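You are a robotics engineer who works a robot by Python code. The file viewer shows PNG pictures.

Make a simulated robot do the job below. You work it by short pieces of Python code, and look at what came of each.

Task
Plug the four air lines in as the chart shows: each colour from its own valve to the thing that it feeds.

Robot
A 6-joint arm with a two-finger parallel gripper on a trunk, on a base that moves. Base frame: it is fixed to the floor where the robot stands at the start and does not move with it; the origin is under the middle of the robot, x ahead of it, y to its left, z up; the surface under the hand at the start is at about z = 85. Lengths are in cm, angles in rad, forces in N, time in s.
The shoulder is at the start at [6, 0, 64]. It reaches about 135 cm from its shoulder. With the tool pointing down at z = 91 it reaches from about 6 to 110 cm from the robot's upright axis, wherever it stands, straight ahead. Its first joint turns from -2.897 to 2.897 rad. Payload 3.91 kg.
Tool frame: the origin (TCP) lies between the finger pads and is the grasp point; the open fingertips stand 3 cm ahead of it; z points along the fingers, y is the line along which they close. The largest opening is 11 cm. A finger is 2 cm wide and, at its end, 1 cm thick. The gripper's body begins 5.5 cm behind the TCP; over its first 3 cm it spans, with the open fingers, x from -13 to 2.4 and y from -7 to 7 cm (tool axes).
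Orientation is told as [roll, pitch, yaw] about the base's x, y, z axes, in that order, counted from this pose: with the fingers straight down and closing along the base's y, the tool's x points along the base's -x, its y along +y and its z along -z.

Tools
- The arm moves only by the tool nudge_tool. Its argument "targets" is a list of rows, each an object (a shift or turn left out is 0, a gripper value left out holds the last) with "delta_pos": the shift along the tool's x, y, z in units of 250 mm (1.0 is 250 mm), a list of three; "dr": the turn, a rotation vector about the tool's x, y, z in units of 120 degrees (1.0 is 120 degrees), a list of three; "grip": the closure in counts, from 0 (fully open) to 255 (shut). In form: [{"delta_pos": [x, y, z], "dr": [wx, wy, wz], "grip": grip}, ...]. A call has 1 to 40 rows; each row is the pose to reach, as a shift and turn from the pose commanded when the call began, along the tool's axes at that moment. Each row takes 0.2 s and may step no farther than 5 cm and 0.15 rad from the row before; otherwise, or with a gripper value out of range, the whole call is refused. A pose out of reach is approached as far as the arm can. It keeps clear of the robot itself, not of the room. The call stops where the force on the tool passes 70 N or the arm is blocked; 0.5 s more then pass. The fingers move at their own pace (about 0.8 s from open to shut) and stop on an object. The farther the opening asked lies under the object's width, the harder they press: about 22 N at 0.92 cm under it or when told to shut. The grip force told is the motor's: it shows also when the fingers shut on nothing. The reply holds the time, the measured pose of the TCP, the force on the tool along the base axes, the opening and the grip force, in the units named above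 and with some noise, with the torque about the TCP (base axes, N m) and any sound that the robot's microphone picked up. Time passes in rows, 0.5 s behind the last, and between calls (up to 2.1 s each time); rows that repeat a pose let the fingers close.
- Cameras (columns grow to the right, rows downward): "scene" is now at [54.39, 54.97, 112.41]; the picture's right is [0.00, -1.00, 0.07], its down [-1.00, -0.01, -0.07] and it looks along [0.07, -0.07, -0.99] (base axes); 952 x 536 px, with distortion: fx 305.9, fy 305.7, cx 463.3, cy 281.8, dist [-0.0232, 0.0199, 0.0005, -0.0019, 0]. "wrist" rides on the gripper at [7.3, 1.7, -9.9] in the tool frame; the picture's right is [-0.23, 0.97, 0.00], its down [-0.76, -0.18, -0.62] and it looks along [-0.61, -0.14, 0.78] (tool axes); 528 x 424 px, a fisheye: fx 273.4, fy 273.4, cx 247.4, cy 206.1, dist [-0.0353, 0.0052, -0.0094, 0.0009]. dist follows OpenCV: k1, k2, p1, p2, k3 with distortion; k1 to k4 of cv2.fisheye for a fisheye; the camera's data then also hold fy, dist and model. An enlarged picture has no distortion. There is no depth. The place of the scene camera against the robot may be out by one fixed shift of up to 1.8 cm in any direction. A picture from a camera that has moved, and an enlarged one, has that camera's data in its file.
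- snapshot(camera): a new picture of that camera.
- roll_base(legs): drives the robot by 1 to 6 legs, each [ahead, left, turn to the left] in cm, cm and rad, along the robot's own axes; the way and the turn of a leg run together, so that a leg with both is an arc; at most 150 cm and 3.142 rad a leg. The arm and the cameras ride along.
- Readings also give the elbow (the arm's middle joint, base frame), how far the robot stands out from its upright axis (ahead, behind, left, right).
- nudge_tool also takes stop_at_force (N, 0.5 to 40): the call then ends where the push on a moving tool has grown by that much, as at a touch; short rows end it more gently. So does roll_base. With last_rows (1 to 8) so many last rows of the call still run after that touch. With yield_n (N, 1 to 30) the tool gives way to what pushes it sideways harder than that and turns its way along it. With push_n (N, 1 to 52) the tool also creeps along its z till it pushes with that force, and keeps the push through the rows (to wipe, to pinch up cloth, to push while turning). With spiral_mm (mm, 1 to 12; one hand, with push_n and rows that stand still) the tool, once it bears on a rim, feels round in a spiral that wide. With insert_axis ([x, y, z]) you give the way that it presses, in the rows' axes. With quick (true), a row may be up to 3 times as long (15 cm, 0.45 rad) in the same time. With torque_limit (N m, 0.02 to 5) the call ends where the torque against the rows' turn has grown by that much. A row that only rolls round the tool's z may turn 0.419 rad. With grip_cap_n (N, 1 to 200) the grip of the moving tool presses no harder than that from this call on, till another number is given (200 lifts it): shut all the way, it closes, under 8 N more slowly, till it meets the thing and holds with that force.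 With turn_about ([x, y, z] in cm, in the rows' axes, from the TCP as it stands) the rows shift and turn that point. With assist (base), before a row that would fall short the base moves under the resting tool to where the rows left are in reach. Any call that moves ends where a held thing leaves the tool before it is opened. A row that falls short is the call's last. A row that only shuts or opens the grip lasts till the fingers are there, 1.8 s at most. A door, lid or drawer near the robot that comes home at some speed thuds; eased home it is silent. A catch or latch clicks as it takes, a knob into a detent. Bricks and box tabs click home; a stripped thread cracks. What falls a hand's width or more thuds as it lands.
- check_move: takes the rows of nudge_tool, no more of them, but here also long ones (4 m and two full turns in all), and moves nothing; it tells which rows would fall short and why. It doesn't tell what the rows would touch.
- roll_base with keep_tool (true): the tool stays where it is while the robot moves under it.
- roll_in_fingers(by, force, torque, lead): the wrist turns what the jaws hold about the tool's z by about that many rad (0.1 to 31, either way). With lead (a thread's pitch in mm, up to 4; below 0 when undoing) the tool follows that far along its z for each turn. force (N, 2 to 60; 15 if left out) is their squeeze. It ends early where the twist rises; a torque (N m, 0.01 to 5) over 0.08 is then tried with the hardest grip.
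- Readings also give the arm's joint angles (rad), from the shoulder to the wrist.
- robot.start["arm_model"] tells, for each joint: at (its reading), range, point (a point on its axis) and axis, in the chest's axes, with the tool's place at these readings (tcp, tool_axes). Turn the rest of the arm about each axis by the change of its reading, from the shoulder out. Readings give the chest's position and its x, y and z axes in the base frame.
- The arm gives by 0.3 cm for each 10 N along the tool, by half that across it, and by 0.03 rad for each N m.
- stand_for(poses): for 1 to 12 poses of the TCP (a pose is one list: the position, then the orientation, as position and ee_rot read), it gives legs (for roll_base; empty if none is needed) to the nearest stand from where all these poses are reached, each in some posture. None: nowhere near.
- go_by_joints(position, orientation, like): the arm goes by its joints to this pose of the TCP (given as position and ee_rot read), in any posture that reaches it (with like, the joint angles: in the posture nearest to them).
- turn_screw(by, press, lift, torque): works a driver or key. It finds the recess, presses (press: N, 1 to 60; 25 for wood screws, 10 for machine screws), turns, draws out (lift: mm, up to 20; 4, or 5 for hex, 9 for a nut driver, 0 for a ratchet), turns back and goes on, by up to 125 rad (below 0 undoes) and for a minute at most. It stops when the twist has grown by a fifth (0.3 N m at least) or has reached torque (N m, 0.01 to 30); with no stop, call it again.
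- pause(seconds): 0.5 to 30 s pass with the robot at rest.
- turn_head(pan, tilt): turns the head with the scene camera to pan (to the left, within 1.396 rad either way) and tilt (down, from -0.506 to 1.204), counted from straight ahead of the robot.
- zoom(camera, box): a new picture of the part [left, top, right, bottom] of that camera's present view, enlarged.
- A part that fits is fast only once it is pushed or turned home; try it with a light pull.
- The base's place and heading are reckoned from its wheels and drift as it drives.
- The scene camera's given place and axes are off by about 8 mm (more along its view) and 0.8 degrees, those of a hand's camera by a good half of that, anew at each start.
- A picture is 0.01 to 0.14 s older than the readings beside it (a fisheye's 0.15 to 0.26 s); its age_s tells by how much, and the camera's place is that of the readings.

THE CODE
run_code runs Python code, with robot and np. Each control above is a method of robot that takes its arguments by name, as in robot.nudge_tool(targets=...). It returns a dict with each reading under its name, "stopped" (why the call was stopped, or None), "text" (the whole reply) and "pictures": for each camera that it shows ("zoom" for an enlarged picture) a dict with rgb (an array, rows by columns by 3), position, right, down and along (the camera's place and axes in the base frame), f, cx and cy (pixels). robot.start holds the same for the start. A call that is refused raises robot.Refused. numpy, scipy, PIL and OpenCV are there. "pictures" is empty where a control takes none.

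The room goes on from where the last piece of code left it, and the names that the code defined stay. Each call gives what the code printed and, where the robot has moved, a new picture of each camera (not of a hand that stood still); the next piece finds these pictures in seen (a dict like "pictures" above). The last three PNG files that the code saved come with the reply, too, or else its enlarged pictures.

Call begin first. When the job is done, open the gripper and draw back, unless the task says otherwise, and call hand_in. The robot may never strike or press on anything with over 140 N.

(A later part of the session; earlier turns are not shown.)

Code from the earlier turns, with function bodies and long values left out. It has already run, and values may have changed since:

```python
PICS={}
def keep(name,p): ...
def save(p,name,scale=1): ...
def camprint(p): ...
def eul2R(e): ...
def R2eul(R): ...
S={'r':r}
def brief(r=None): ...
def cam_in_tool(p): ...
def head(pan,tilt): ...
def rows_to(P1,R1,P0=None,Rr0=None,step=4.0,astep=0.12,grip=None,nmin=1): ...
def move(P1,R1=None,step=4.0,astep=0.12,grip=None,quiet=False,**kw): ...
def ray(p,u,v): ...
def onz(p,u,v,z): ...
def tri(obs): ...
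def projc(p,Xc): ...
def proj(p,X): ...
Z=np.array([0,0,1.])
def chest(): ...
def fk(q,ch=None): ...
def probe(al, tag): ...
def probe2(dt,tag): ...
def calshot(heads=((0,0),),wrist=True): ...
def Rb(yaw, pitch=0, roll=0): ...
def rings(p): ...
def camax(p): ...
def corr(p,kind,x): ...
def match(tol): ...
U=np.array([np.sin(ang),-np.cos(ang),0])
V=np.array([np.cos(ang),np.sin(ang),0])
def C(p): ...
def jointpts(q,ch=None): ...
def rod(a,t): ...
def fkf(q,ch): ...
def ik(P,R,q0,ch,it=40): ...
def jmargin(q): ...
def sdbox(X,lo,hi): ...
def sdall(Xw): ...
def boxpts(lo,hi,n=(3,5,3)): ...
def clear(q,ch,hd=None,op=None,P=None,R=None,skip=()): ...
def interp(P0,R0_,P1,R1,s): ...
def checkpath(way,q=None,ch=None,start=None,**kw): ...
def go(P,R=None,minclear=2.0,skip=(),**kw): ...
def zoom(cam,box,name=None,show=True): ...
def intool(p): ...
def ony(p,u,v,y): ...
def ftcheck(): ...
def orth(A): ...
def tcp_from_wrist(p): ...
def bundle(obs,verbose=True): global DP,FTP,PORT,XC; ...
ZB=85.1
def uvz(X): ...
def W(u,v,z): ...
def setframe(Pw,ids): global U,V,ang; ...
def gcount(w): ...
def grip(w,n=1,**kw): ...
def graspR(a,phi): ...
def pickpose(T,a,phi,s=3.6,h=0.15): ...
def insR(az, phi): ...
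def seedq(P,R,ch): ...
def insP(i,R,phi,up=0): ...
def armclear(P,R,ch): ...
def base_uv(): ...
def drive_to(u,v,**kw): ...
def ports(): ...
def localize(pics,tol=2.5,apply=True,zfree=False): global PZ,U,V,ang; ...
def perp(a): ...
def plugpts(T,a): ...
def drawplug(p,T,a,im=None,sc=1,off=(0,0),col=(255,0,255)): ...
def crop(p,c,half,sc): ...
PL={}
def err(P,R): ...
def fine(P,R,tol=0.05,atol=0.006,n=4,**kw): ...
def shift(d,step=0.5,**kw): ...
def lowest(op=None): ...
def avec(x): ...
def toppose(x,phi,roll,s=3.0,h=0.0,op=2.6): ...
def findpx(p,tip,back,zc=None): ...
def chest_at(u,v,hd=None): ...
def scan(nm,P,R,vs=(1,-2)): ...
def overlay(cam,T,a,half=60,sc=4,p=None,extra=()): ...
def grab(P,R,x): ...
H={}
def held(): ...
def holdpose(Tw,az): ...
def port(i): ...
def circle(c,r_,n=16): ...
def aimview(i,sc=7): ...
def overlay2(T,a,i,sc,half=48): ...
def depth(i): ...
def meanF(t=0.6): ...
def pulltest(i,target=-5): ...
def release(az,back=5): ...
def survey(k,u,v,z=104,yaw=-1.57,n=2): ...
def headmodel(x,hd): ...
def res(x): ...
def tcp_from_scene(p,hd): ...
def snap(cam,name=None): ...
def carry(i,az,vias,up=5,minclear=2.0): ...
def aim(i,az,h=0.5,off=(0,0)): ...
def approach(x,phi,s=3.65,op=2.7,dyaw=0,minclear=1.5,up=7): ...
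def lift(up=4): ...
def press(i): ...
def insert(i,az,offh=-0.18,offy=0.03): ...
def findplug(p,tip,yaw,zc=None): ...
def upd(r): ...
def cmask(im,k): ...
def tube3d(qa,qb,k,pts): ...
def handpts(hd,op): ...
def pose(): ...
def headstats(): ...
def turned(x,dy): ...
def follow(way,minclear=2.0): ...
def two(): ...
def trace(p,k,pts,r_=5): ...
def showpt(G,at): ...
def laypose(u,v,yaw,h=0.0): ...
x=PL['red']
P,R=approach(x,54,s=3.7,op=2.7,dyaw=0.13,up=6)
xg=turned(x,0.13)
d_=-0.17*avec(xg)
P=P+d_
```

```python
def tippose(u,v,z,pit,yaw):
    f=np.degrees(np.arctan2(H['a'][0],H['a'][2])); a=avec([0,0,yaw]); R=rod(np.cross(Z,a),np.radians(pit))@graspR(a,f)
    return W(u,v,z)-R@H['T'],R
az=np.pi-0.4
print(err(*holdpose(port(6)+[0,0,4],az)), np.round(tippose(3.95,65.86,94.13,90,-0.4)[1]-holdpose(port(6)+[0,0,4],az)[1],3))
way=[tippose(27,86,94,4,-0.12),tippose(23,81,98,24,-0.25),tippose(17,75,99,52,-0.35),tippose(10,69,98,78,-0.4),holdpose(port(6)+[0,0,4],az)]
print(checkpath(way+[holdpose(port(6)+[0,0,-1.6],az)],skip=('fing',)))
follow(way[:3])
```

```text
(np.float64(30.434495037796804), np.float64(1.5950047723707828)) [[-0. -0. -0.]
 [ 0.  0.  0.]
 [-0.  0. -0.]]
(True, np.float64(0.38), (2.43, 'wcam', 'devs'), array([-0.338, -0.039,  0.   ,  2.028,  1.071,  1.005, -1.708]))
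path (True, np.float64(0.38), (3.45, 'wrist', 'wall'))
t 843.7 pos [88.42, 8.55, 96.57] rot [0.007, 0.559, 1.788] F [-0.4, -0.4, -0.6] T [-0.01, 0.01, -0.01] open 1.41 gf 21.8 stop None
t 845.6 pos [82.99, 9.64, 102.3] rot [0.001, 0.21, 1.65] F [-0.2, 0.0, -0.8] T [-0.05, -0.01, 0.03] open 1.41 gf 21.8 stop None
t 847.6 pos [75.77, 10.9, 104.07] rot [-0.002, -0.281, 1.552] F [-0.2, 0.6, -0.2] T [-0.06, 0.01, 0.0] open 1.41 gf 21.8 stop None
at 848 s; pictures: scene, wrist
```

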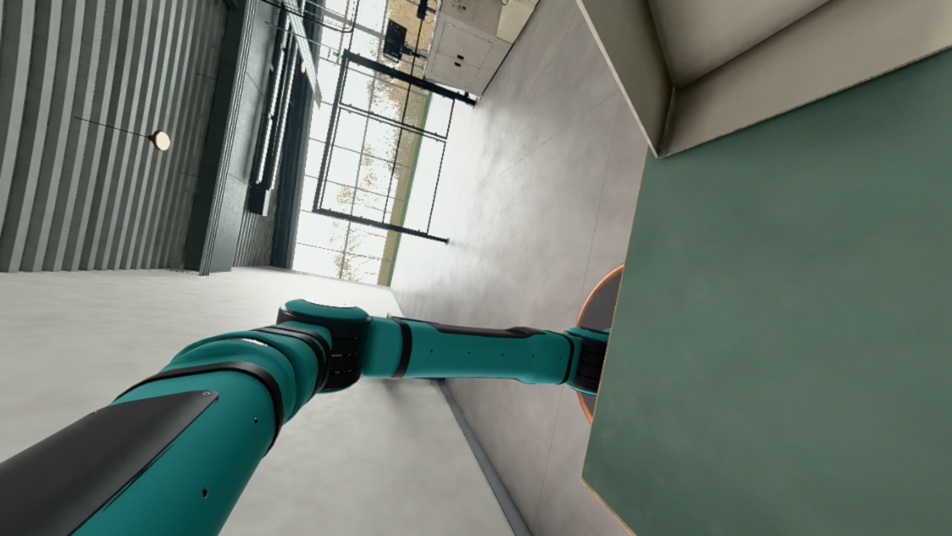

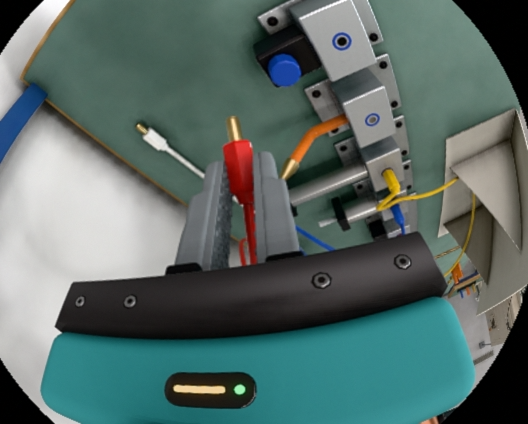

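```python
follow(way[3:]); print(meanF())
aim(6,az,off=(-0.05*np.cos(az),-0.05*np.sin(az)))
```

```text
path (True, np.float64(0.62), (7.65, 'wcam', 'devs'))
t 849.8 pos [67.66, 13.43, 103.02] rot [0.008, -0.732, 1.496] F [0.6, 0.3, -0.4] T [-0.03, 0.01, 0.03] open 1.41 gf 22.2 stop None
t 851.4 pos [62.96, 17.01, 98.91] rot [-0.007, -0.942, 1.507] F [-0.2, -0.3, -1.0] T [-0.04, 0.01, 0.03] open 1.41 gf 21.6 stop None
[-0.14 -0.11 -0.15]
fine 1 [-0.02   0.014  0.01 ] 0.0043
tip-port [ 0.018 -0.026  0.509] axis [-0.001 -0.004 -1.   ]
t 854.1 pos [62.73, 16.9, 95.53] rot [0.005, -0.939, 1.497] F [-0.2, -0.5, 0.9] T [-0.04, 0.02, 0.02] open 1.41 gf 22.0 stop None
at 854 s; pictures: scene, wrist, a.png
```

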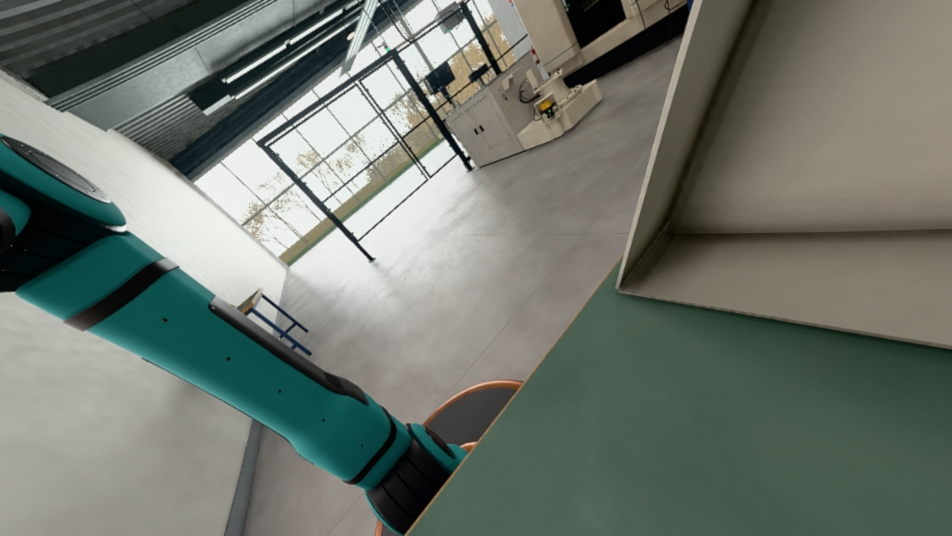

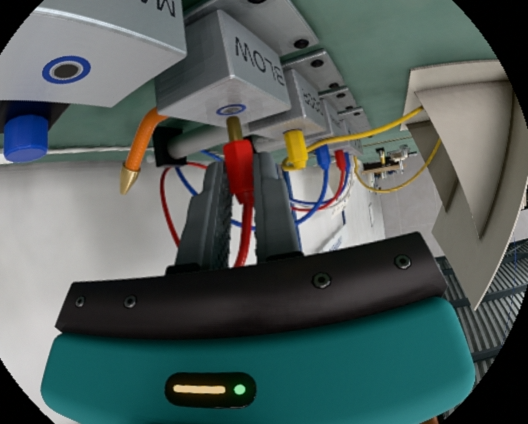

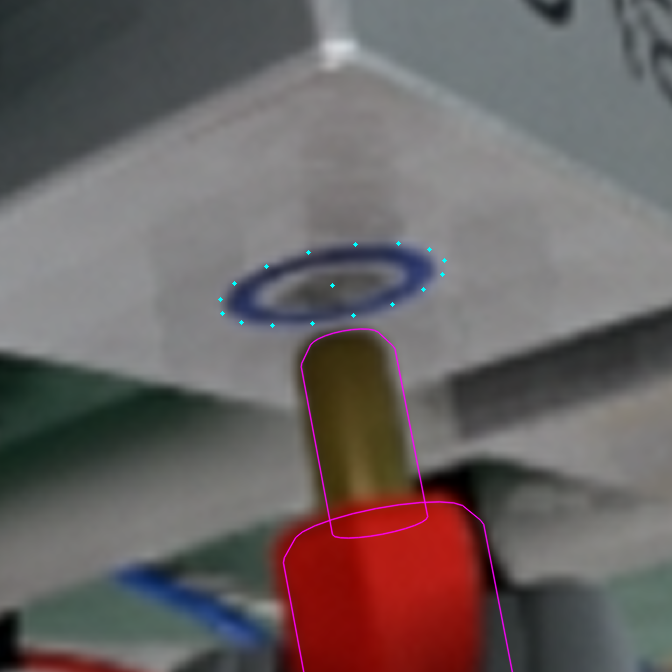

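```python
res_=insert(6,az,offh=-0.04,offy=0.02); print(res_)
if res_=='snap' and pulltest(6): release(az)
```

```text
fine 2 [-0.003 -0.03  -0.019] 0.0084
t 858.5 pos [62.78, 16.96, 94.71] rot [-0.002, -0.942, 1.494] F [-0.9, -2.6, -0.1] T [-0.15, 0.05, 0.03] open 1.41 gf 21.7 stop stopped in row 11: the force on the tool changed by as much as was asked; the commanded pose now lies on the row's line, as far along as the tool got
    {'stopped in row 11': "the force on the tool changed by as much as was asked; the commanded pose now lies on the row's line, as far along as the tool got"}
depth [ 0.02   0.004 -0.261]
[-0.1  -2.79 -1.  ] [ 0.022  0.001 -0.246]
t 865.4 pos [62.82, 17.13, 93.17] rot [-0.008, -0.962, 1.498] F [-0.8, 3.3, 21.1] T [0.48, 0.0, -0.02] open 1.43 gf 21.6 stop None
    {'heard': 'snap'}
depth [-0.122  0.064 -1.674] snap
tip-port [-0.122  0.064 -1.674] axis [-0.019  0.012 -1.   ]
snap
  Fz [ 0.01  4.19 21.77] depth -1.69
  Fz [-0.21  2.02  8.17] depth -1.69
  Fz [ 1.66  2.64 -0.66] depth -1.69
  Fz [ 2.32  2.48 -3.09] depth -1.7
  Fz [ 2.6   1.76 -5.96] depth -1.69
  rest [ 2.83  2.49 -0.7 ]
t 872.9 pos [62.74, 16.99, 93.24] rot [-0.007, -0.945, 1.507] F [-0.1, 0.4, -0.7] T [-0.03, 0.05, 0.02] open 2.99 gf 0.0 stop None
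    {'mean force': [0.67, 0.61, -0.08]}
clear (5.5, 'body', 'knob') jm 0.55
t 874.4 pos [62.36, 13.1, 95.67] rot [-0.007, -0.945, 1.507] F [0.7, 0.2, 0.6] T [-0.01, 0.0, 0.02] open 2.99 gf 0.0 stop None
at 874 s; pictures: scene, wrist, a.png
```

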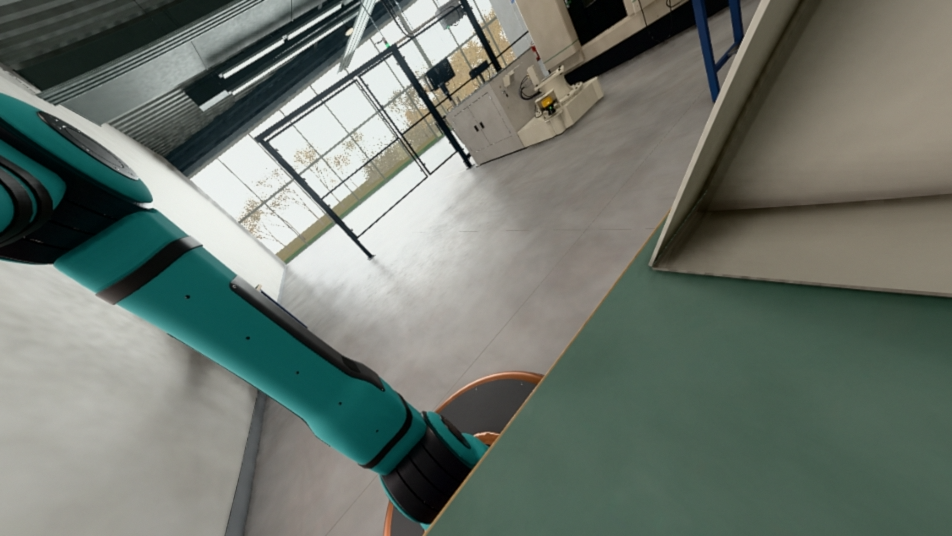

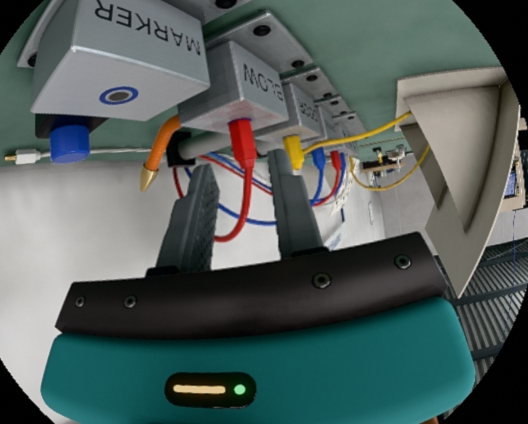

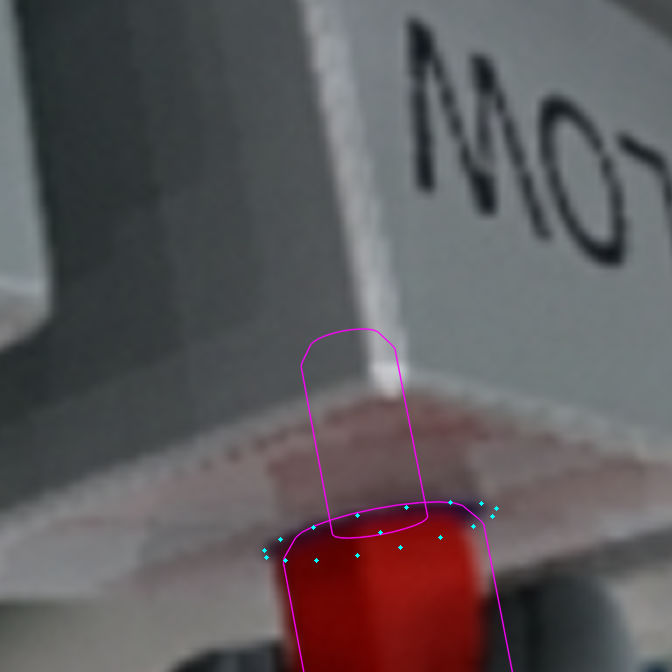

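```python
Pc,Rc=pose(); go(Pc+6*U-2*V+5*Z,Rc,skip=('fing',),quiet=True)
go(W(20,64,111),Rb(1.57,0),skip=('fing',),quiet=True); head(0,0)
go(W(18,78,112),Rb(1.57,0),skip=('fing',),quiet=True); upd(robot.pause(seconds=0.6)); pa=snap('scene'); PICS['ra']=pa
go(W(2,78,112),Rb(1.57,0),skip=('fing',),quiet=True); upd(robot.pause(seconds=0.6)); pb=snap('scene'); PICS['rb']=pb
go(W(-14,78,112),Rb(1.57,0),skip=('fing',),quiet=True); upd(robot.pause(seconds=0.6)); pc=snap('scene'); PICS['rc']=pc
save(pa,'a'); save(pb,'b')
```

```text
head [0.0, 0.0] None None [68.4, 30.5, 34.0, 30.5]
at 886 s; pictures: scene, wrist, a.png, b.png
```

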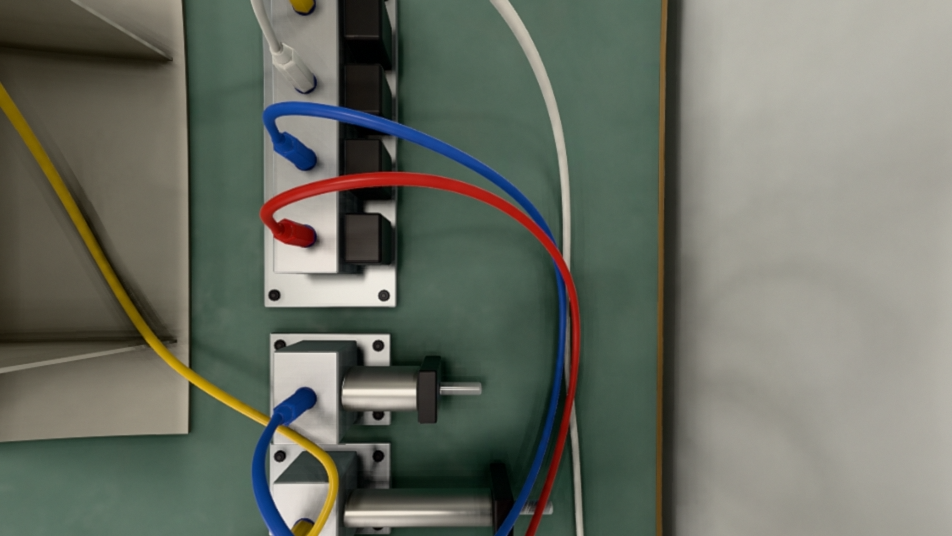

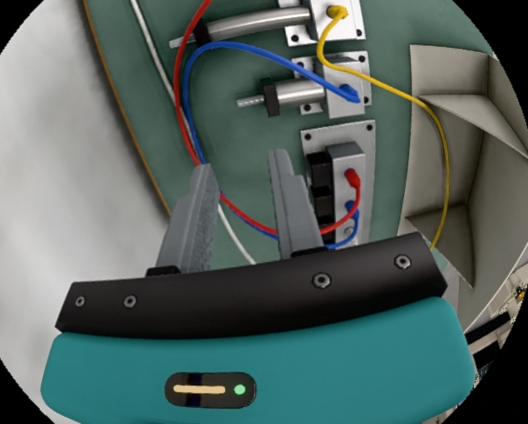

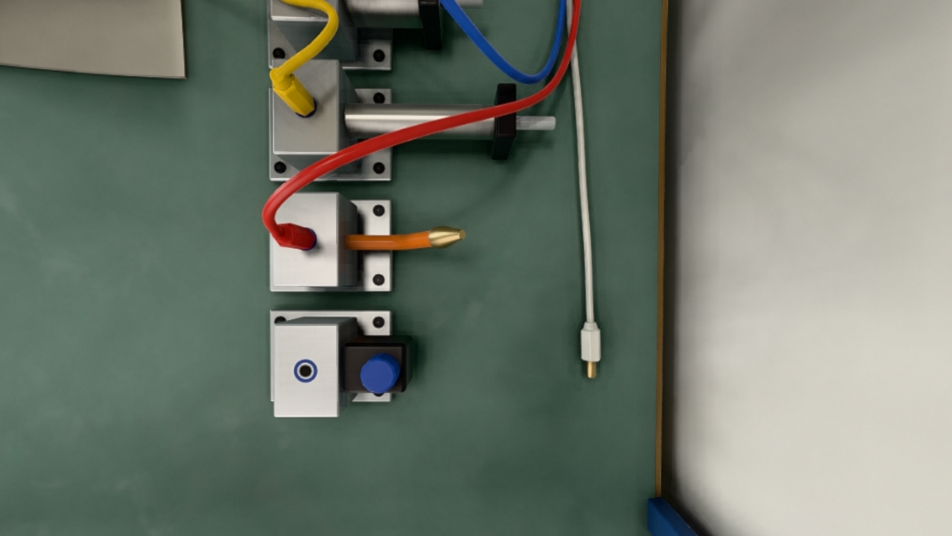

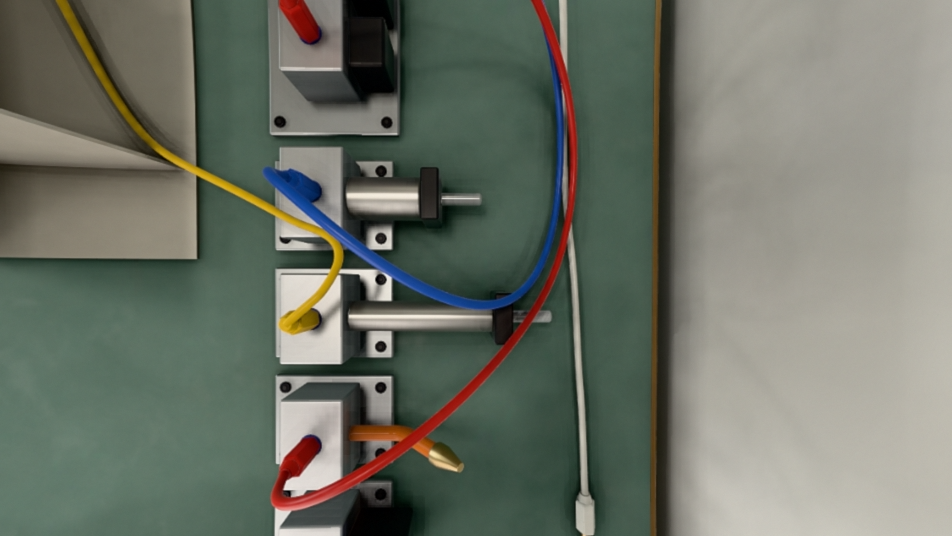

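```python
qb,qc,qa=C(pb),C(pc),C(pa)
pts=trace(pb,'red',[(550,30),(565,75),(572,120),(572,170),(566,220),(550,275),(520,330),(480,378),(440,418),(400,448),(350,482),(305,501)])
for p_,o in zip(pts,tube3d(qb,qc,'red',pts[:7])+tube3d(qb,qa,'red',pts[7:])): print('red',p_,o)
pts=trace(pc,'red',[(275,203),(330,185),(400,179),(460,187),(510,210),(545,243)])
for p_,o in zip(pts,tube3d(qc,qb,'red',pts)): print('red',p_,o)
pts=trace(pb,'bl',[(556,80),(558,150),(555,215),(540,268),(500,302),(440,296),(380,263),(320,217)])
for p_,o in zip(pts,tube3d(qb,qc,'bl',pts)): print('bl',p_,o)
for px in [(497,3),(525,40),(548,90),(562,150),(567,220),(575,450),(579,530)]:
    o,d=ray(qc,*px); print('white',uvz(o+d*((ZB+0.3-o[2])/d[2])).round(1))
z=zoom('scene',[480,180,680,536]); save(z,'a')
```

```text
red (np.int64(549), np.int64(30)) [[-27.2, 84.0, 92.0], [-18.5, 80.9, 102.7]]
red (np.int64(563), np.int64(75)) [[-25.4, 85.7, 89.9], [-19.1, 82.6, 99.4]]
red (np.int64(571), np.int64(119)) [[-21.6, 86.1, 90.5]]
red (np.int64(573), np.int64(171)) [[-18.5, 87.2, 88.0]]
red (np.int64(568), np.int64(219)) [[-14.6, 87.2, 87.0]]
red (np.int64(552), np.int64(275)) [[-9.6, 85.4, 88.2]]
red (np.int64(520), np.int64(330)) []
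red (np.int64(480), np.int64(378)) [[-3.0, 78.9, 94.9]]
red (np.int64(439), np.int64(417)) [[-1.3, 76.5, 96.8]]
red (np.int64(398), np.int64(449)) [[-0.1, 74.4, 97.9]]
red (np.int64(350), np.int64(480)) [[1.0, 72.1, 98.6]]
red (np.int64(306), np.int64(499)) [[4.5, 68.1, 95.2], [2.2, 69.7, 98.4]]
red (np.int64(275), np.int64(203)) [[-31.0, 63.2, 89.5]]
red (np.int64(329), np.int64(185)) []
red (np.int64(399), np.int64(178)) []
red (np.int64(460), np.int64(187)) []
red (np.int64(510), np.int64(210)) []
red (np.int64(546), np.int64(242)) [[-27.8, 83.8, 91.3], [-27.7, 83.4, 92.6]]
bl (np.int64(556), np.int64(81)) [[-22.8, 84.1, 93.3]]
bl (np.int64(560), np.int64(145)) [[-20.6, 86.0, 88.3]]
bl (np.int64(554), np.int64(216)) [[-14.9, 86.0, 86.8]]
bl (np.int64(539), np.int64(267)) [[-10.3, 84.5, 87.5]]
bl (np.int64(500), np.int64(302)) [[-7.6, 80.5, 92.2]]
bl (np.int64(440), np.int64(296)) []
bl (np.int64(380), np.int64(263)) []
bl (np.int64(319), np.int64(217)) []
white [-50.3  80.9  85.4]
white [-47.   83.4  85.4]
white [-42.5  85.6  85.4]
white [-37.   86.9  85.4]
white [-30.6  87.3  85.4]
white [-9.4 88.3 85.4]
white [-2.  88.7 85.4]
at 886 s; pictures: a.png
```

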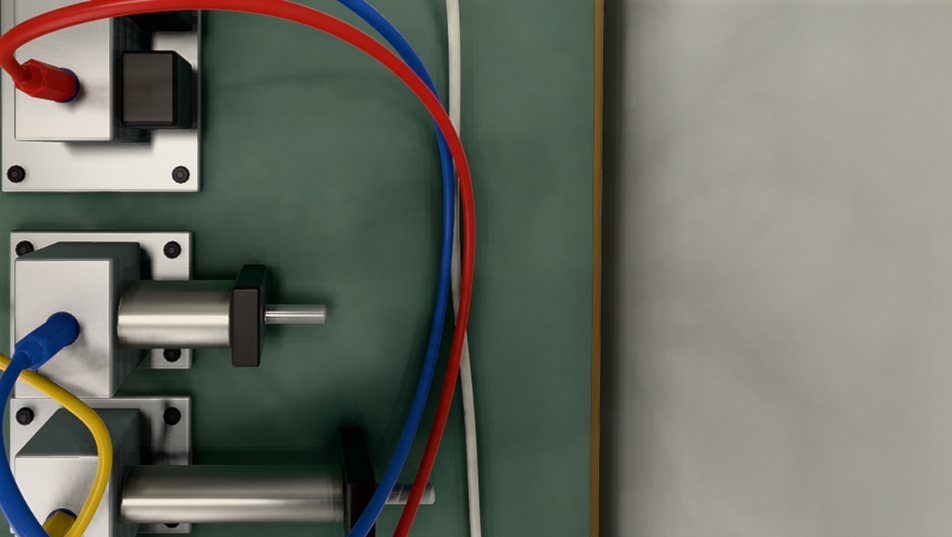

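```python
go(W(14,78,112),Rb(1.57,0),skip=('fing',),quiet=True)
survey('wh',22,83,106,yaw=1.57)
x=PL['wh']
redp=np.array([[-14.6,87.2,87],[-9.6,85.4,88.2],[-6,82.3,91.5],[-3,78.9,94.9],[-1.3,76.5,96.8],[1,72.1,98.6],[2.2,69.7,98.4],[3.9,66.3,95.5]])
redX=np.array([W(*(redp[i]*(1-s)+redp[i+1]*s)) for i in range(len(redp)-1) for s in np.linspace(0,1,6)])
def tubeclear(P,R,hd):
    Xh=(redX-P)@R; pan,tilt=hd; Rh=rod([1,0,0],-pan)@rod([0,1,0],tilt); Y=(Xh-[-8.5,0,-13])@Rh
    return round(float(sdbox(Y,[-4.25,-3.3,2],[-0.8,3.3,8.8]).min()),2)
for phi in (54,60,64,68):
  for hd in ((1.39,0.4),(1.0,0.4),(0.6,0.4),(0,0.4),(-0.6,0.4)):
    for dy in (0,-0.1):
        a=avec(x); c=W(x[0],x[1],0)-a*3.0; a2=avec([0,0,x[2]+dy]); P,R=pickpose(c+a2*3.0,a2,phi,s=3.7,h=-0.02)
        q,o=ik(P,R,np.array([-0.3,0.5,0,1.3,-0.6,1.5,-1.2]),chest())
        print(phi,hd,dy,o,clear(q,chest(),hd=hd,P=P,R=R,skip=('fing',)),tubeclear(P,R,hd))
```

```text
head [0.0, 0.0] None None [79.6, 30.5, 44.3, 30.5]
loc n 2 ids [7] shift [-0.002 -0.006  0.    -0.   ] rms px 0.003856838158009777
frame [-0.738  1.701  0.   ] 18.880806997377004
base [20.29 -1.52 -0.33]
[15.743 89.534  0.045] [array([15.756, 89.505,  0.033]), array([15.756, 89.507,  0.033])]
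54 (1.39, 0.4) 0 True (0.47, 'head', 'cyl2') -0.53
54 (1.39, 0.4) -0.1 True (0.61, 'head', 'cyl2') 0.41
54 (1.0, 0.4) 0 True (0.48, 'head', 'cyl2') 0.86
54 (1.0, 0.4) -0.1 True (0.83, 'head', 'cyl2') 1.4
54 (0.6, 0.4) 0 True (0.19, 'head', 'bench') 1.93
54 (0.6, 0.4) -0.1 True (0.19, 'head', 'bench') 3.05
54 (0, 0.4) 0 True (0.32, 'head', 'bench') 4.35
54 (0, 0.4) -0.1 True (0.32, 'head', 'bench') 5.12
54 (-0.6, 0.4) 0 True (0.19, 'head', 'bench') 6.59
54 (-0.6, 0.4) -0.1 True (-0.79, 'head', 'wall') 7.59
60 (1.39, 0.4) 0 True (2.0, 'head', 'cyl2') 0.38
60 (1.39, 0.4) -0.1 True (1.71, 'wrist', 'wall') 1.13
60 (1.0, 0.4) 0 True (2.0, 'head', 'cyl2') 1.43
60 (1.0, 0.4) -0.1 True (1.71, 'wrist', 'wall') 1.77
60 (0.6, 0.4) 0 True (1.24, 'head', 'bench') 2.59
60 (0.6, 0.4) -0.1 True (1.24, 'head', 'bench') 3.45
60 (0, 0.4) 0 True (1.37, 'head', 'bench') 4.33
60 (0, 0.4) -0.1 True (1.37, 'head', 'bench') 5.29
60 (-0.6, 0.4) 0 True (0.48, 'head', 'wall') 6.59
60 (-0.6, 0.4) -0.1 True (-0.76, 'head', 'wall') 7.7
64 (1.39, 0.4) 0 True (2.54, 'body', 'wall') 1.19
64 (1.39, 0.4) -0.1 True (1.81, 'wrist', 'wall') 1.83
64 (1.0, 0.4) 0 True (2.54, 'body', 'wall') 1.88
64 (1.0, 0.4) -0.1 True (1.81, 'wrist', 'wall') 2.06
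64 (0.6, 0.4) 0 True (1.93, 'head', 'bench') 3.14
64 (0.6, 0.4) -0.1 True (1.81, 'wrist', 'wall') 3.88
64 (0, 0.4) 0 True (2.07, 'head', 'bench') 4.53
64 (0, 0.4) -0.1 True (1.81, 'wrist', 'wall') 5.58
64 (-0.6, 0.4) 0 True (0.47, 'head', 'wall') 6.78
64 (-0.6, 0.4) -0.1 True (-0.74, 'head', 'wall') 7.9
68 (1.39, 0.4) 0 True (2.52, 'body', 'wall') 2.02
68 (1.39, 0.4) -0.1 True (1.91, 'wrist', 'wall') 2.44
68 (1.0, 0.4) 0 True (2.52, 'body', 'wall') 2.38
68 (1.0, 0.4) -0.1 True (1.91, 'wrist', 'wall') 2.41
68 (0.6, 0.4) 0 True (2.52, 'body', 'wall') 3.7
68 (0.6, 0.4) -0.1 True (1.91, 'wrist', 'wall') 4.32
68 (0, 0.4) 0 True (2.52, 'body', 'wall') 5.01
68 (0, 0.4) -0.1 True (1.91, 'wrist', 'wall') 5.97
68 (-0.6, 0.4) 0 True (0.45, 'head', 'wall') 7.08
68 (-0.6, 0.4) -0.1 True (-0.71, 'head', 'wall') 8.21
at 891 s; pictures: scene, wrist, b.png
```

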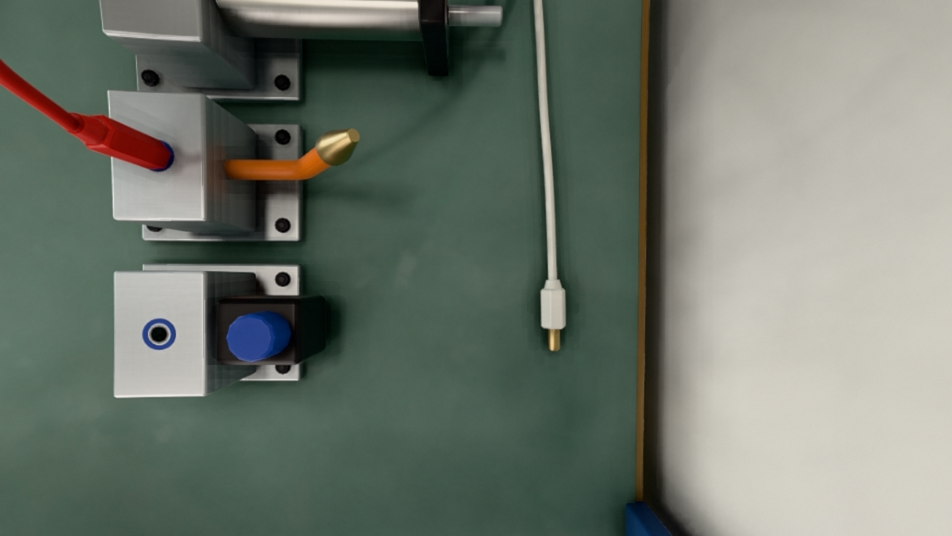

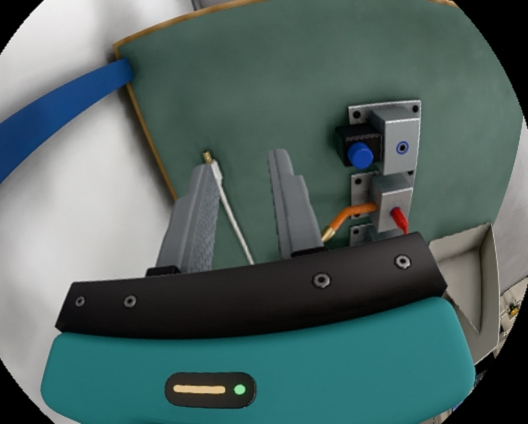

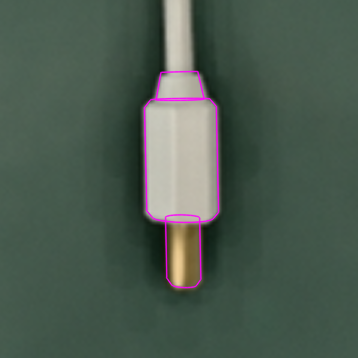

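```python
head(1.1,0.4)
Hs=dict(H); H['a']=np.array([np.sin(np.radians(62)),0,np.cos(np.radians(62))]); H['T']=np.array([-0.97,0,3.0])+3.8*H['a']+0.7*np.array([H['a'][2],0,-H['a'][0]])
for az_ in (np.pi,np.pi-0.3):
    print(az_,checkpath([tippose(22,78,102,40,-0.1),holdpose(port(7)+[0,0,5],az_),holdpose(port(7)+[0,0,-1.7],az_)],skip=('fing',)))
H.update(Hs)
x=PL['wh'].copy()
Pp,Rp=pickpose(W(x[0],x[1],0),avec(x),62,s=3.8,h=-0.02)
go(Pp+7*U+12*Z,Rp,skip=('fing',),quiet=True)
P,R=approach(x,62,s=3.85,op=2.7,dyaw=0,up=6)
```

```text
head [1.1, 0.4] None None [87.0, 30.5, 35.7, 30.5]
3.141592653589793 (True, np.float64(0.4), (4.1, 'wcam', 'bench'), array([-0.127,  0.121,  0.   ,  1.904,  1.048,  1.52 , -2.063]))
2.8415926535897933 (True, np.float64(0.4), (4.1, 'wcam', 'bench'), array([-0.122,  0.023,  0.   ,  2.02 ,  1.162,  1.276, -1.959]))
Traceback (most recent call last):
  File "code119", line 8, in <module>
    go(Pp+7*U+12*Z,Rp,skip=('fing',),quiet=True)
    ~~^^^^^^^^^^^^^^^^^^^^^^^^^^^^^^^^^^^^^^^^^^
  File "code16", line 76, in go
    if not ok or jm<0.02 or w[0]<minclear: raise Exception(('unsafe',ok,jm,w,q))
                                           ^^^^^^^^^^^^^^^^^^^^^^^^^^^^^^^^^^^^^
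Exception: ('unsafe', True, np.float64(0.39), (1.49, 'wrist', 'sign'), array([-0.481,  0.473,  0.   ,  1.117, -0.487,  1.611, -1.453]))
at 893 s; pictures: scene, wrist
```

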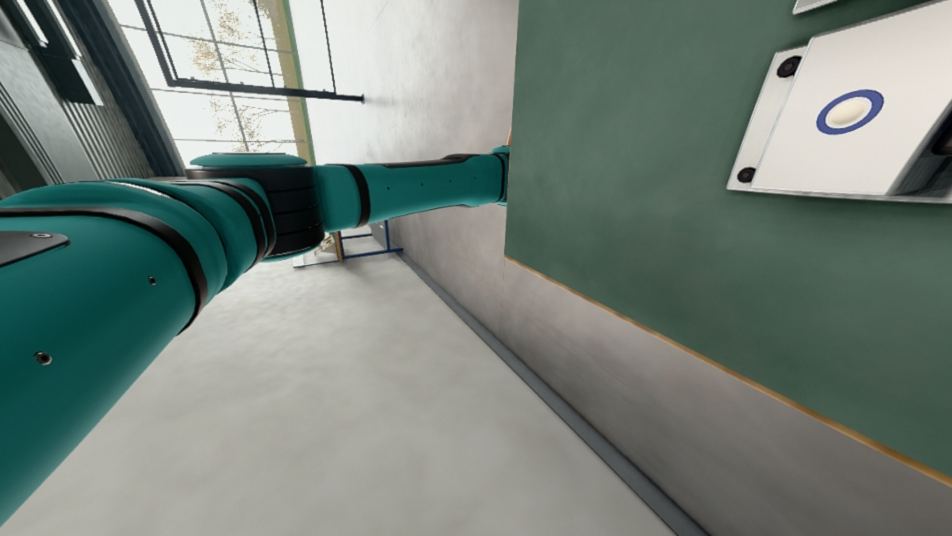

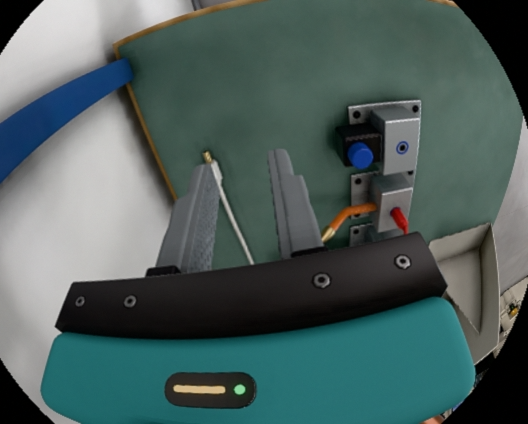

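```python
go(Pp+7*U+9*Z-1.5*V,Rp,skip=('fing',))
P,R=approach(x,62,s=3.85,op=2.7,dyaw=0,up=5)
```

```text
clear (3.38, 'wrist', 'sign') jm 0.4
t 894.6 pos [88.38, 12.55, 97.13] rot [0.0, 0.489, 1.932] F [0.5, -0.2, 0.4] T [0.04, -0.02, 0.0] open 2.99 gf 0.0 stop None
t 894.9 pos [88.51, 12.59, 97.32] rot [0.002, 0.489, 1.933] F [-0.1, 0.0, -0.8] T [0.01, 0.01, 0.01] open 2.71 gf 0.0 stop None
    {'mean force': [0.03, 0.4, 0.13]}
to bottom (True, np.float64(0.46), (2.19, 'head', 'cyl2'))
fine 2 [-0.018  0.02  -0.049] 0.0017
at 898 s; pictures: scene, wrist, b.png
```

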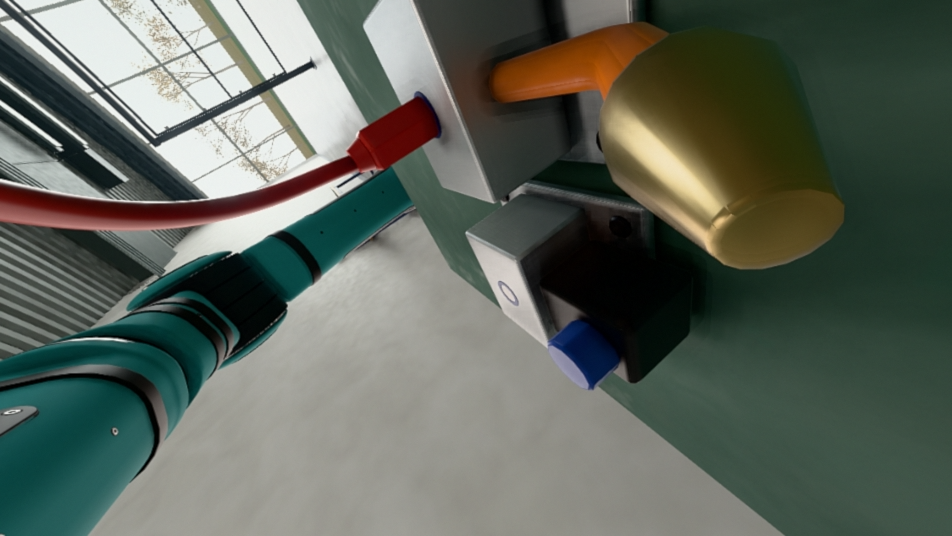

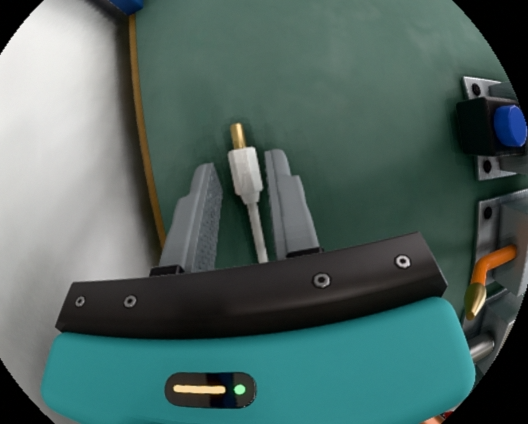

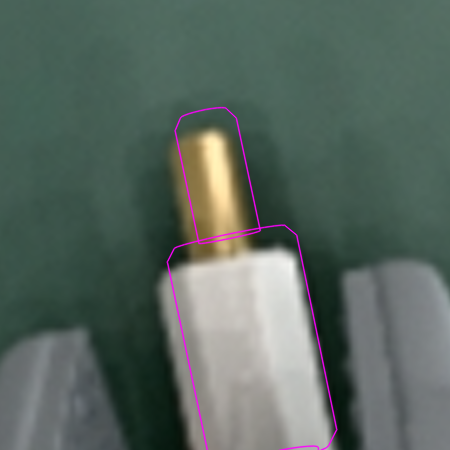

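```python
xg=x.copy(); d_=-0.18*avec(xg); P=P+d_; xg[:2]+=np.array([d_@U,d_@V])
hp=handpts(S['r']['head pan, tilt'],2.7)['head']@R.T+P; print({k:round(float(v.min()),2) for k,v in sdall(hp).items() if v.min()<5})
r=grab(P,R,xg); lift(2)
```

```text
{'bench': 3.84, 'cyl2': 2.04, 'nozzle': 3.23, 'rod2': 3.44}
t 900.1 pos [87.46, 20.13, 88.15] rot [0.002, 0.489, 1.935] F [-0.1, 0.2, -0.1] T [-0.01, 0.0, -0.01] open 2.71 gf 0.0 stop None
low -0.092130134261879 [-0.01  -0.009 -0.055]
t 901.1 pos [87.43, 20.14, 88.16] rot [-0.005, 0.497, 1.939] F [-0.4, -0.7, -0.2] T [0.02, -0.01, 0.01] open 1.61 gf 21.7 stop None
    {'mean force': [0.23, -0.11, 0.09]}
low -0.0794096558558266
in hand [2.865 0.    4.094] [0.88  0.    0.475] 61.65608055861179
t 902.0 pos [87.5, 20.04, 90.08] rot [-0.005, 0.495, 1.939] F [0.3, -0.3, -0.3] T [0.01, 0.03, 0.0] open 1.61 gf 21.8 stop None
at 902 s; pictures: scene, wrist, a.png
```

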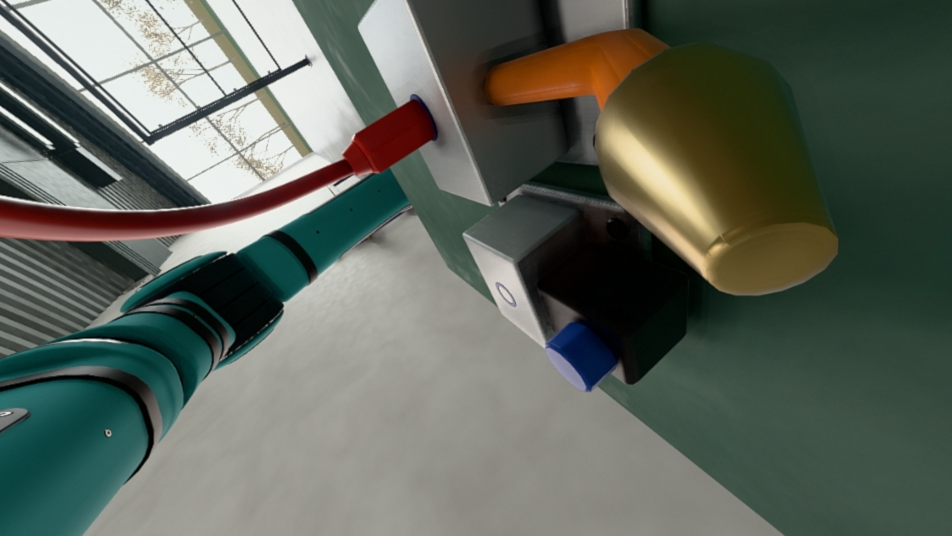

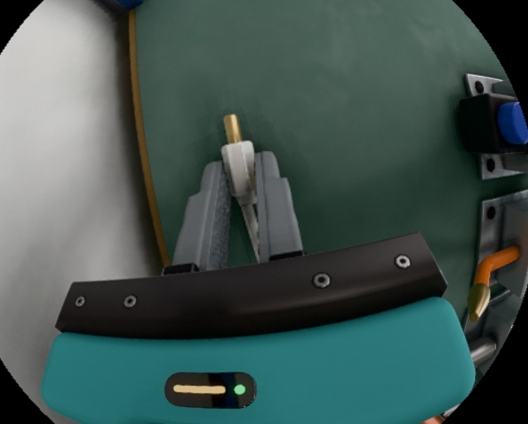

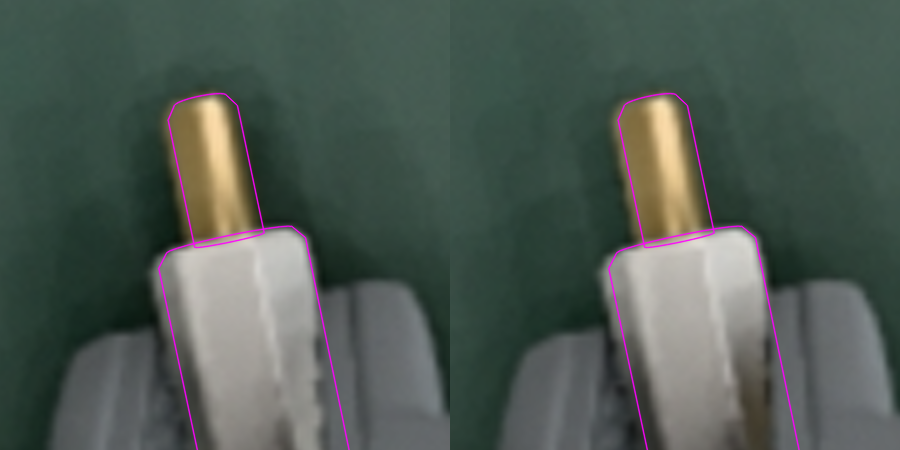

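```python
way=[tippose(15.5,89.3,93,0,0.04),tippose(15,88.5,98,0,0.08),tippose(15,87.5,103,4,0.1)]
follow(way); print(meanF())
head(0.45,-0.3); p=snap('scene'); save(p,'a')
```

```text
path (True, np.float64(0.31), (2.02, 'wrist', 'sign'))
t 903.4 pos [87.18, 20.19, 95.28] rot [-0.003, 0.494, 1.933] F [-0.2, 1.1, -1.2] T [0.04, -0.01, -0.02] open 1.61 gf 22.4 stop None
t 904.7 pos [86.09, 20.36, 100.29] rot [0.002, 0.493, 1.982] F [0.0, 0.6, -0.4] T [0.0, -0.02, 0.03] open 1.61 gf 22.1 stop None
t 906.1 pos [85.2, 19.74, 105.49] rot [0.004, 0.427, 2.003] F [0.4, -0.5, -0.6] T [-0.01, 0.02, 0.03] open 1.61 gf 22.1 stop None
[ 0.02 -0.05 -0.22]
head [0.452, -0.298] None None [86.3, 30.5, 53.0, 30.5]
at 908 s; pictures: scene, wrist, a.png
```

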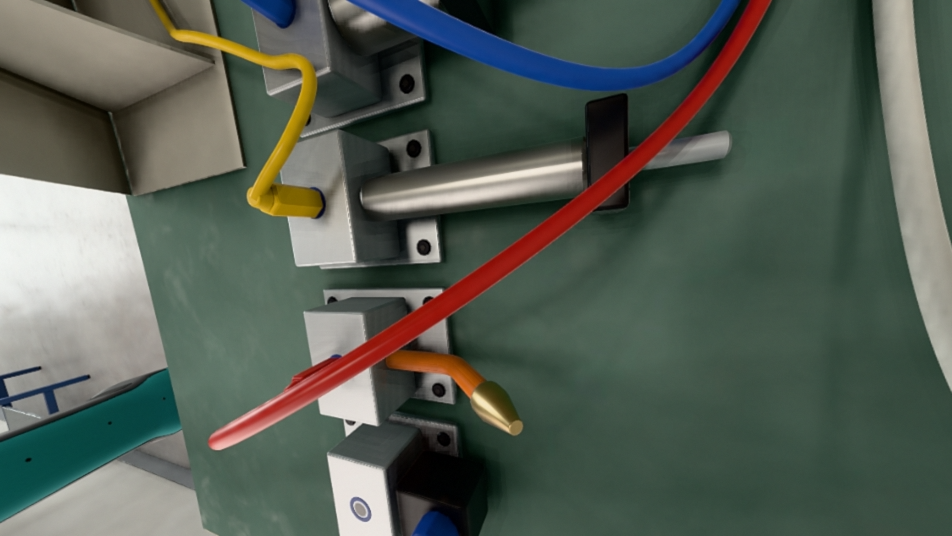

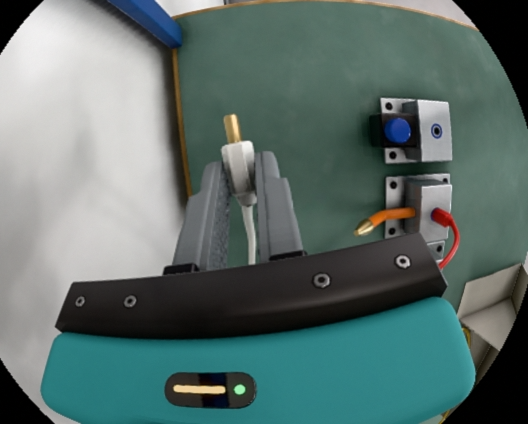

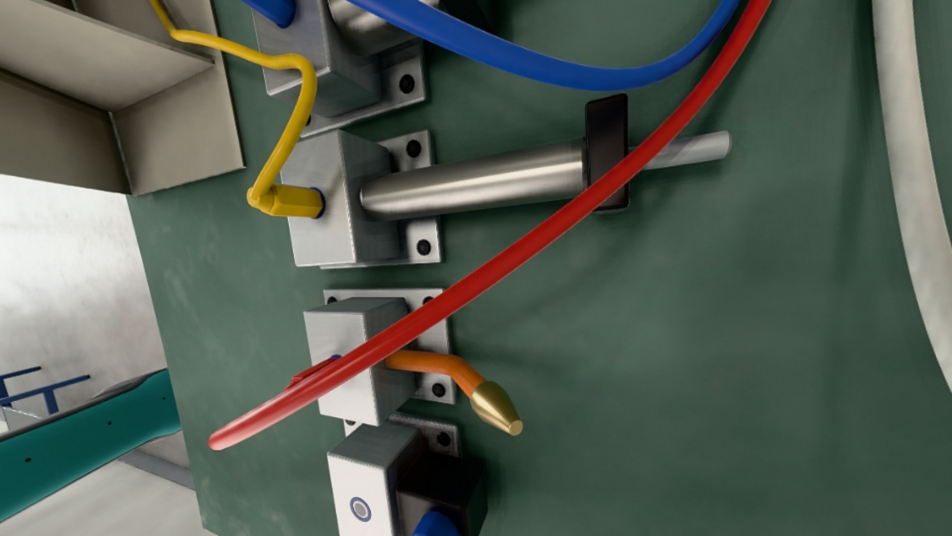

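```python
head(0.7,-0.3)
for w_ in [tippose(19,86,106,4,0.1),tippose(23,82,107,8,0.05),tippose(25,77,107,14,0.0)]:
    follow([w_]); F=meanF(); print(F)
    if np.linalg.norm(F)>1.8: break
p=snap('scene')
```

```text
head [0.702, -0.3] None None [86.3, 30.5, 52.6, 30.5]
path (True, np.float64(0.29), (2.83, 'wrist', 'sign'))
t 910.8 pos [84.98, 15.61, 108.69] rot [0.001, 0.42, 2.001] F [0.9, -1.2, -1.0] T [0.02, 0.03, 0.0] open 1.61 gf 21.5 stop None
[ 0.15 -0.24 -0.17]
path (True, np.float64(0.3), (5.2, 'body', 'sign'))
t 913.1 pos [82.72, 10.25, 109.81] rot [0.002, 0.357, 1.947] F [-0.3, -0.5, -0.6] T [0.0, -0.02, -0.05] open 1.61 gf 21.8 stop None
[ 0.07  0.11 -0.33]
path (True, np.float64(0.32), (9.05, 'body', 'sign'))
t 915.0 pos [78.96, 6.47, 110.29] rot [-0.005, 0.249, 1.896] F [-0.5, 0.9, -1.9] T [0.01, 0.04, -0.03] open 1.61 gf 22.2 stop None
[-0.13  0.96 -0.73]
at 916 s; pictures: scene, wrist
```

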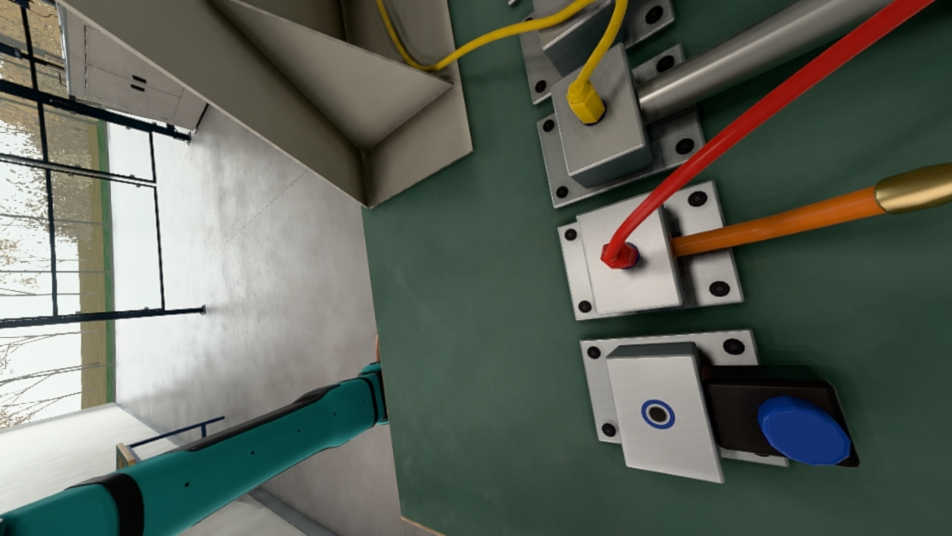

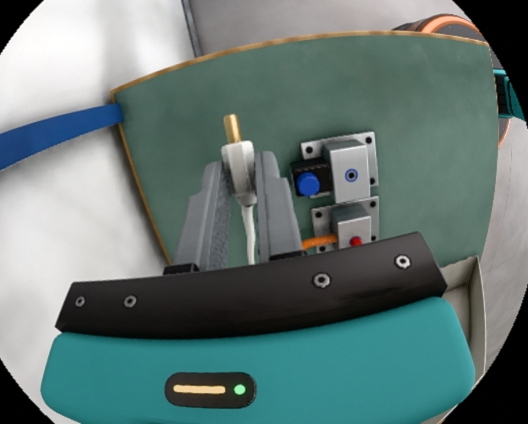

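```python
follow([tippose(21.5,74,104.5,32,-0.1),tippose(18,71,101,52,-0.2)]); print(meanF())
head(0.45,-0.3); p=snap('scene')
```

```text
path (True, np.float64(0.34), (12.4, 'wrist', 'sign'))
t 917.4 pos [75.57, 7.77, 108.97] rot [0.003, -0.067, 1.8] F [0.2, -0.3, 0.2] T [0.01, -0.01, 0.04] open 1.61 gf 21.6 stop None
t 919.1 pos [72.26, 8.69, 105.86] rot [0.002, -0.41, 1.698] F [-0.2, 0.1, -1.3] T [0.0, 0.03, 0.01] open 1.61 gf 22.3 stop None
[-0.08  0.54 -0.34]
head [0.452, -0.3] None None [74.5, 30.5, 37.6, 30.5]
at 921 s; pictures: scene, wrist
```

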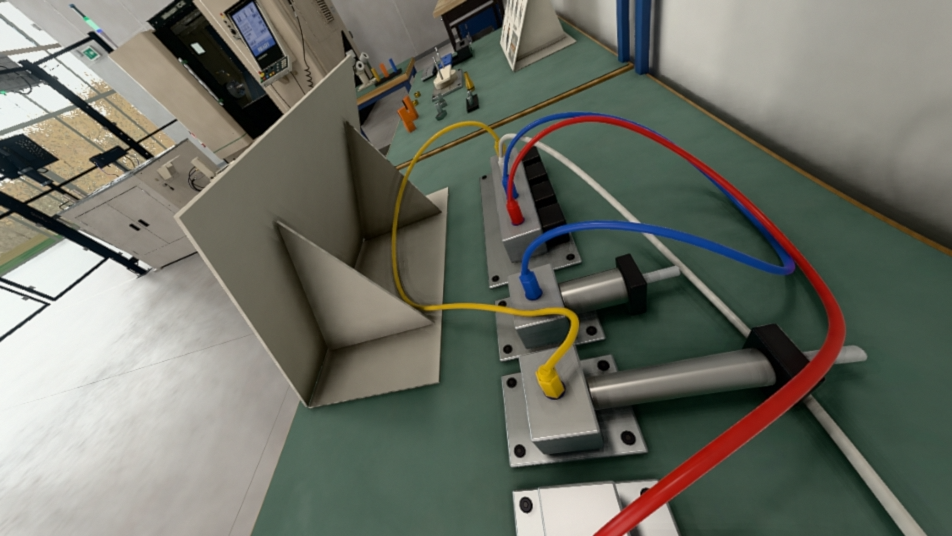

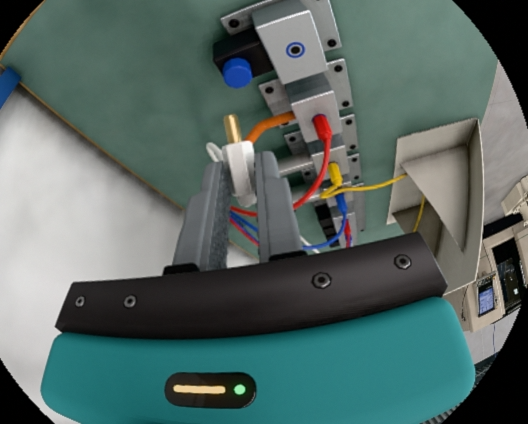

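```python
def tp(u,v,z,pit,yaw,roll=0):
    f=np.degrees(np.arctan2(H['a'][0],H['a'][2])); a=avec([0,0,yaw]); R=rod(U,np.radians(roll))@rod(np.cross(Z,a),np.radians(pit))@graspR(a,f)
    return W(u,v,z)-R@H['T'],R
follow([tp(20,79,100.5,46,-0.15,4),tp(19,86,97.5,44,-0.2,10),tp(17,90,95,42,-0.3,14)]); print(meanF())
head(0.1,-0.3); p=snap('scene')
```

```text
path (True, np.float64(0.55), (4.06, 'body', 'wall'))
t 922.7 pos [79.88, 9.75, 105.28] rot [-0.071, -0.32, 1.772] F [-0.5, -0.1, -0.1] T [0.0, 0.05, -0.01] open 1.61 gf 22.1 stop None
t 924.2 pos [85.64, 12.96, 102.31] rot [-0.178, -0.301, 1.749] F [0.7, -0.8, 0.1] T [-0.02, 0.03, 0.0] open 1.61 gf 22.0 stop None
t 925.8 pos [88.83, 16.24, 99.67] rot [-0.244, -0.305, 1.667] F [0.6, 0.1, -0.4] T [0.05, 0.0, 0.0] open 1.61 gf 22.1 stop None
[ 0.03 -0.45 -0.15]
head [0.101, -0.3] None None [89.3, 30.5, 46.0, 30.5]
at 928 s; pictures: scene, wrist
```

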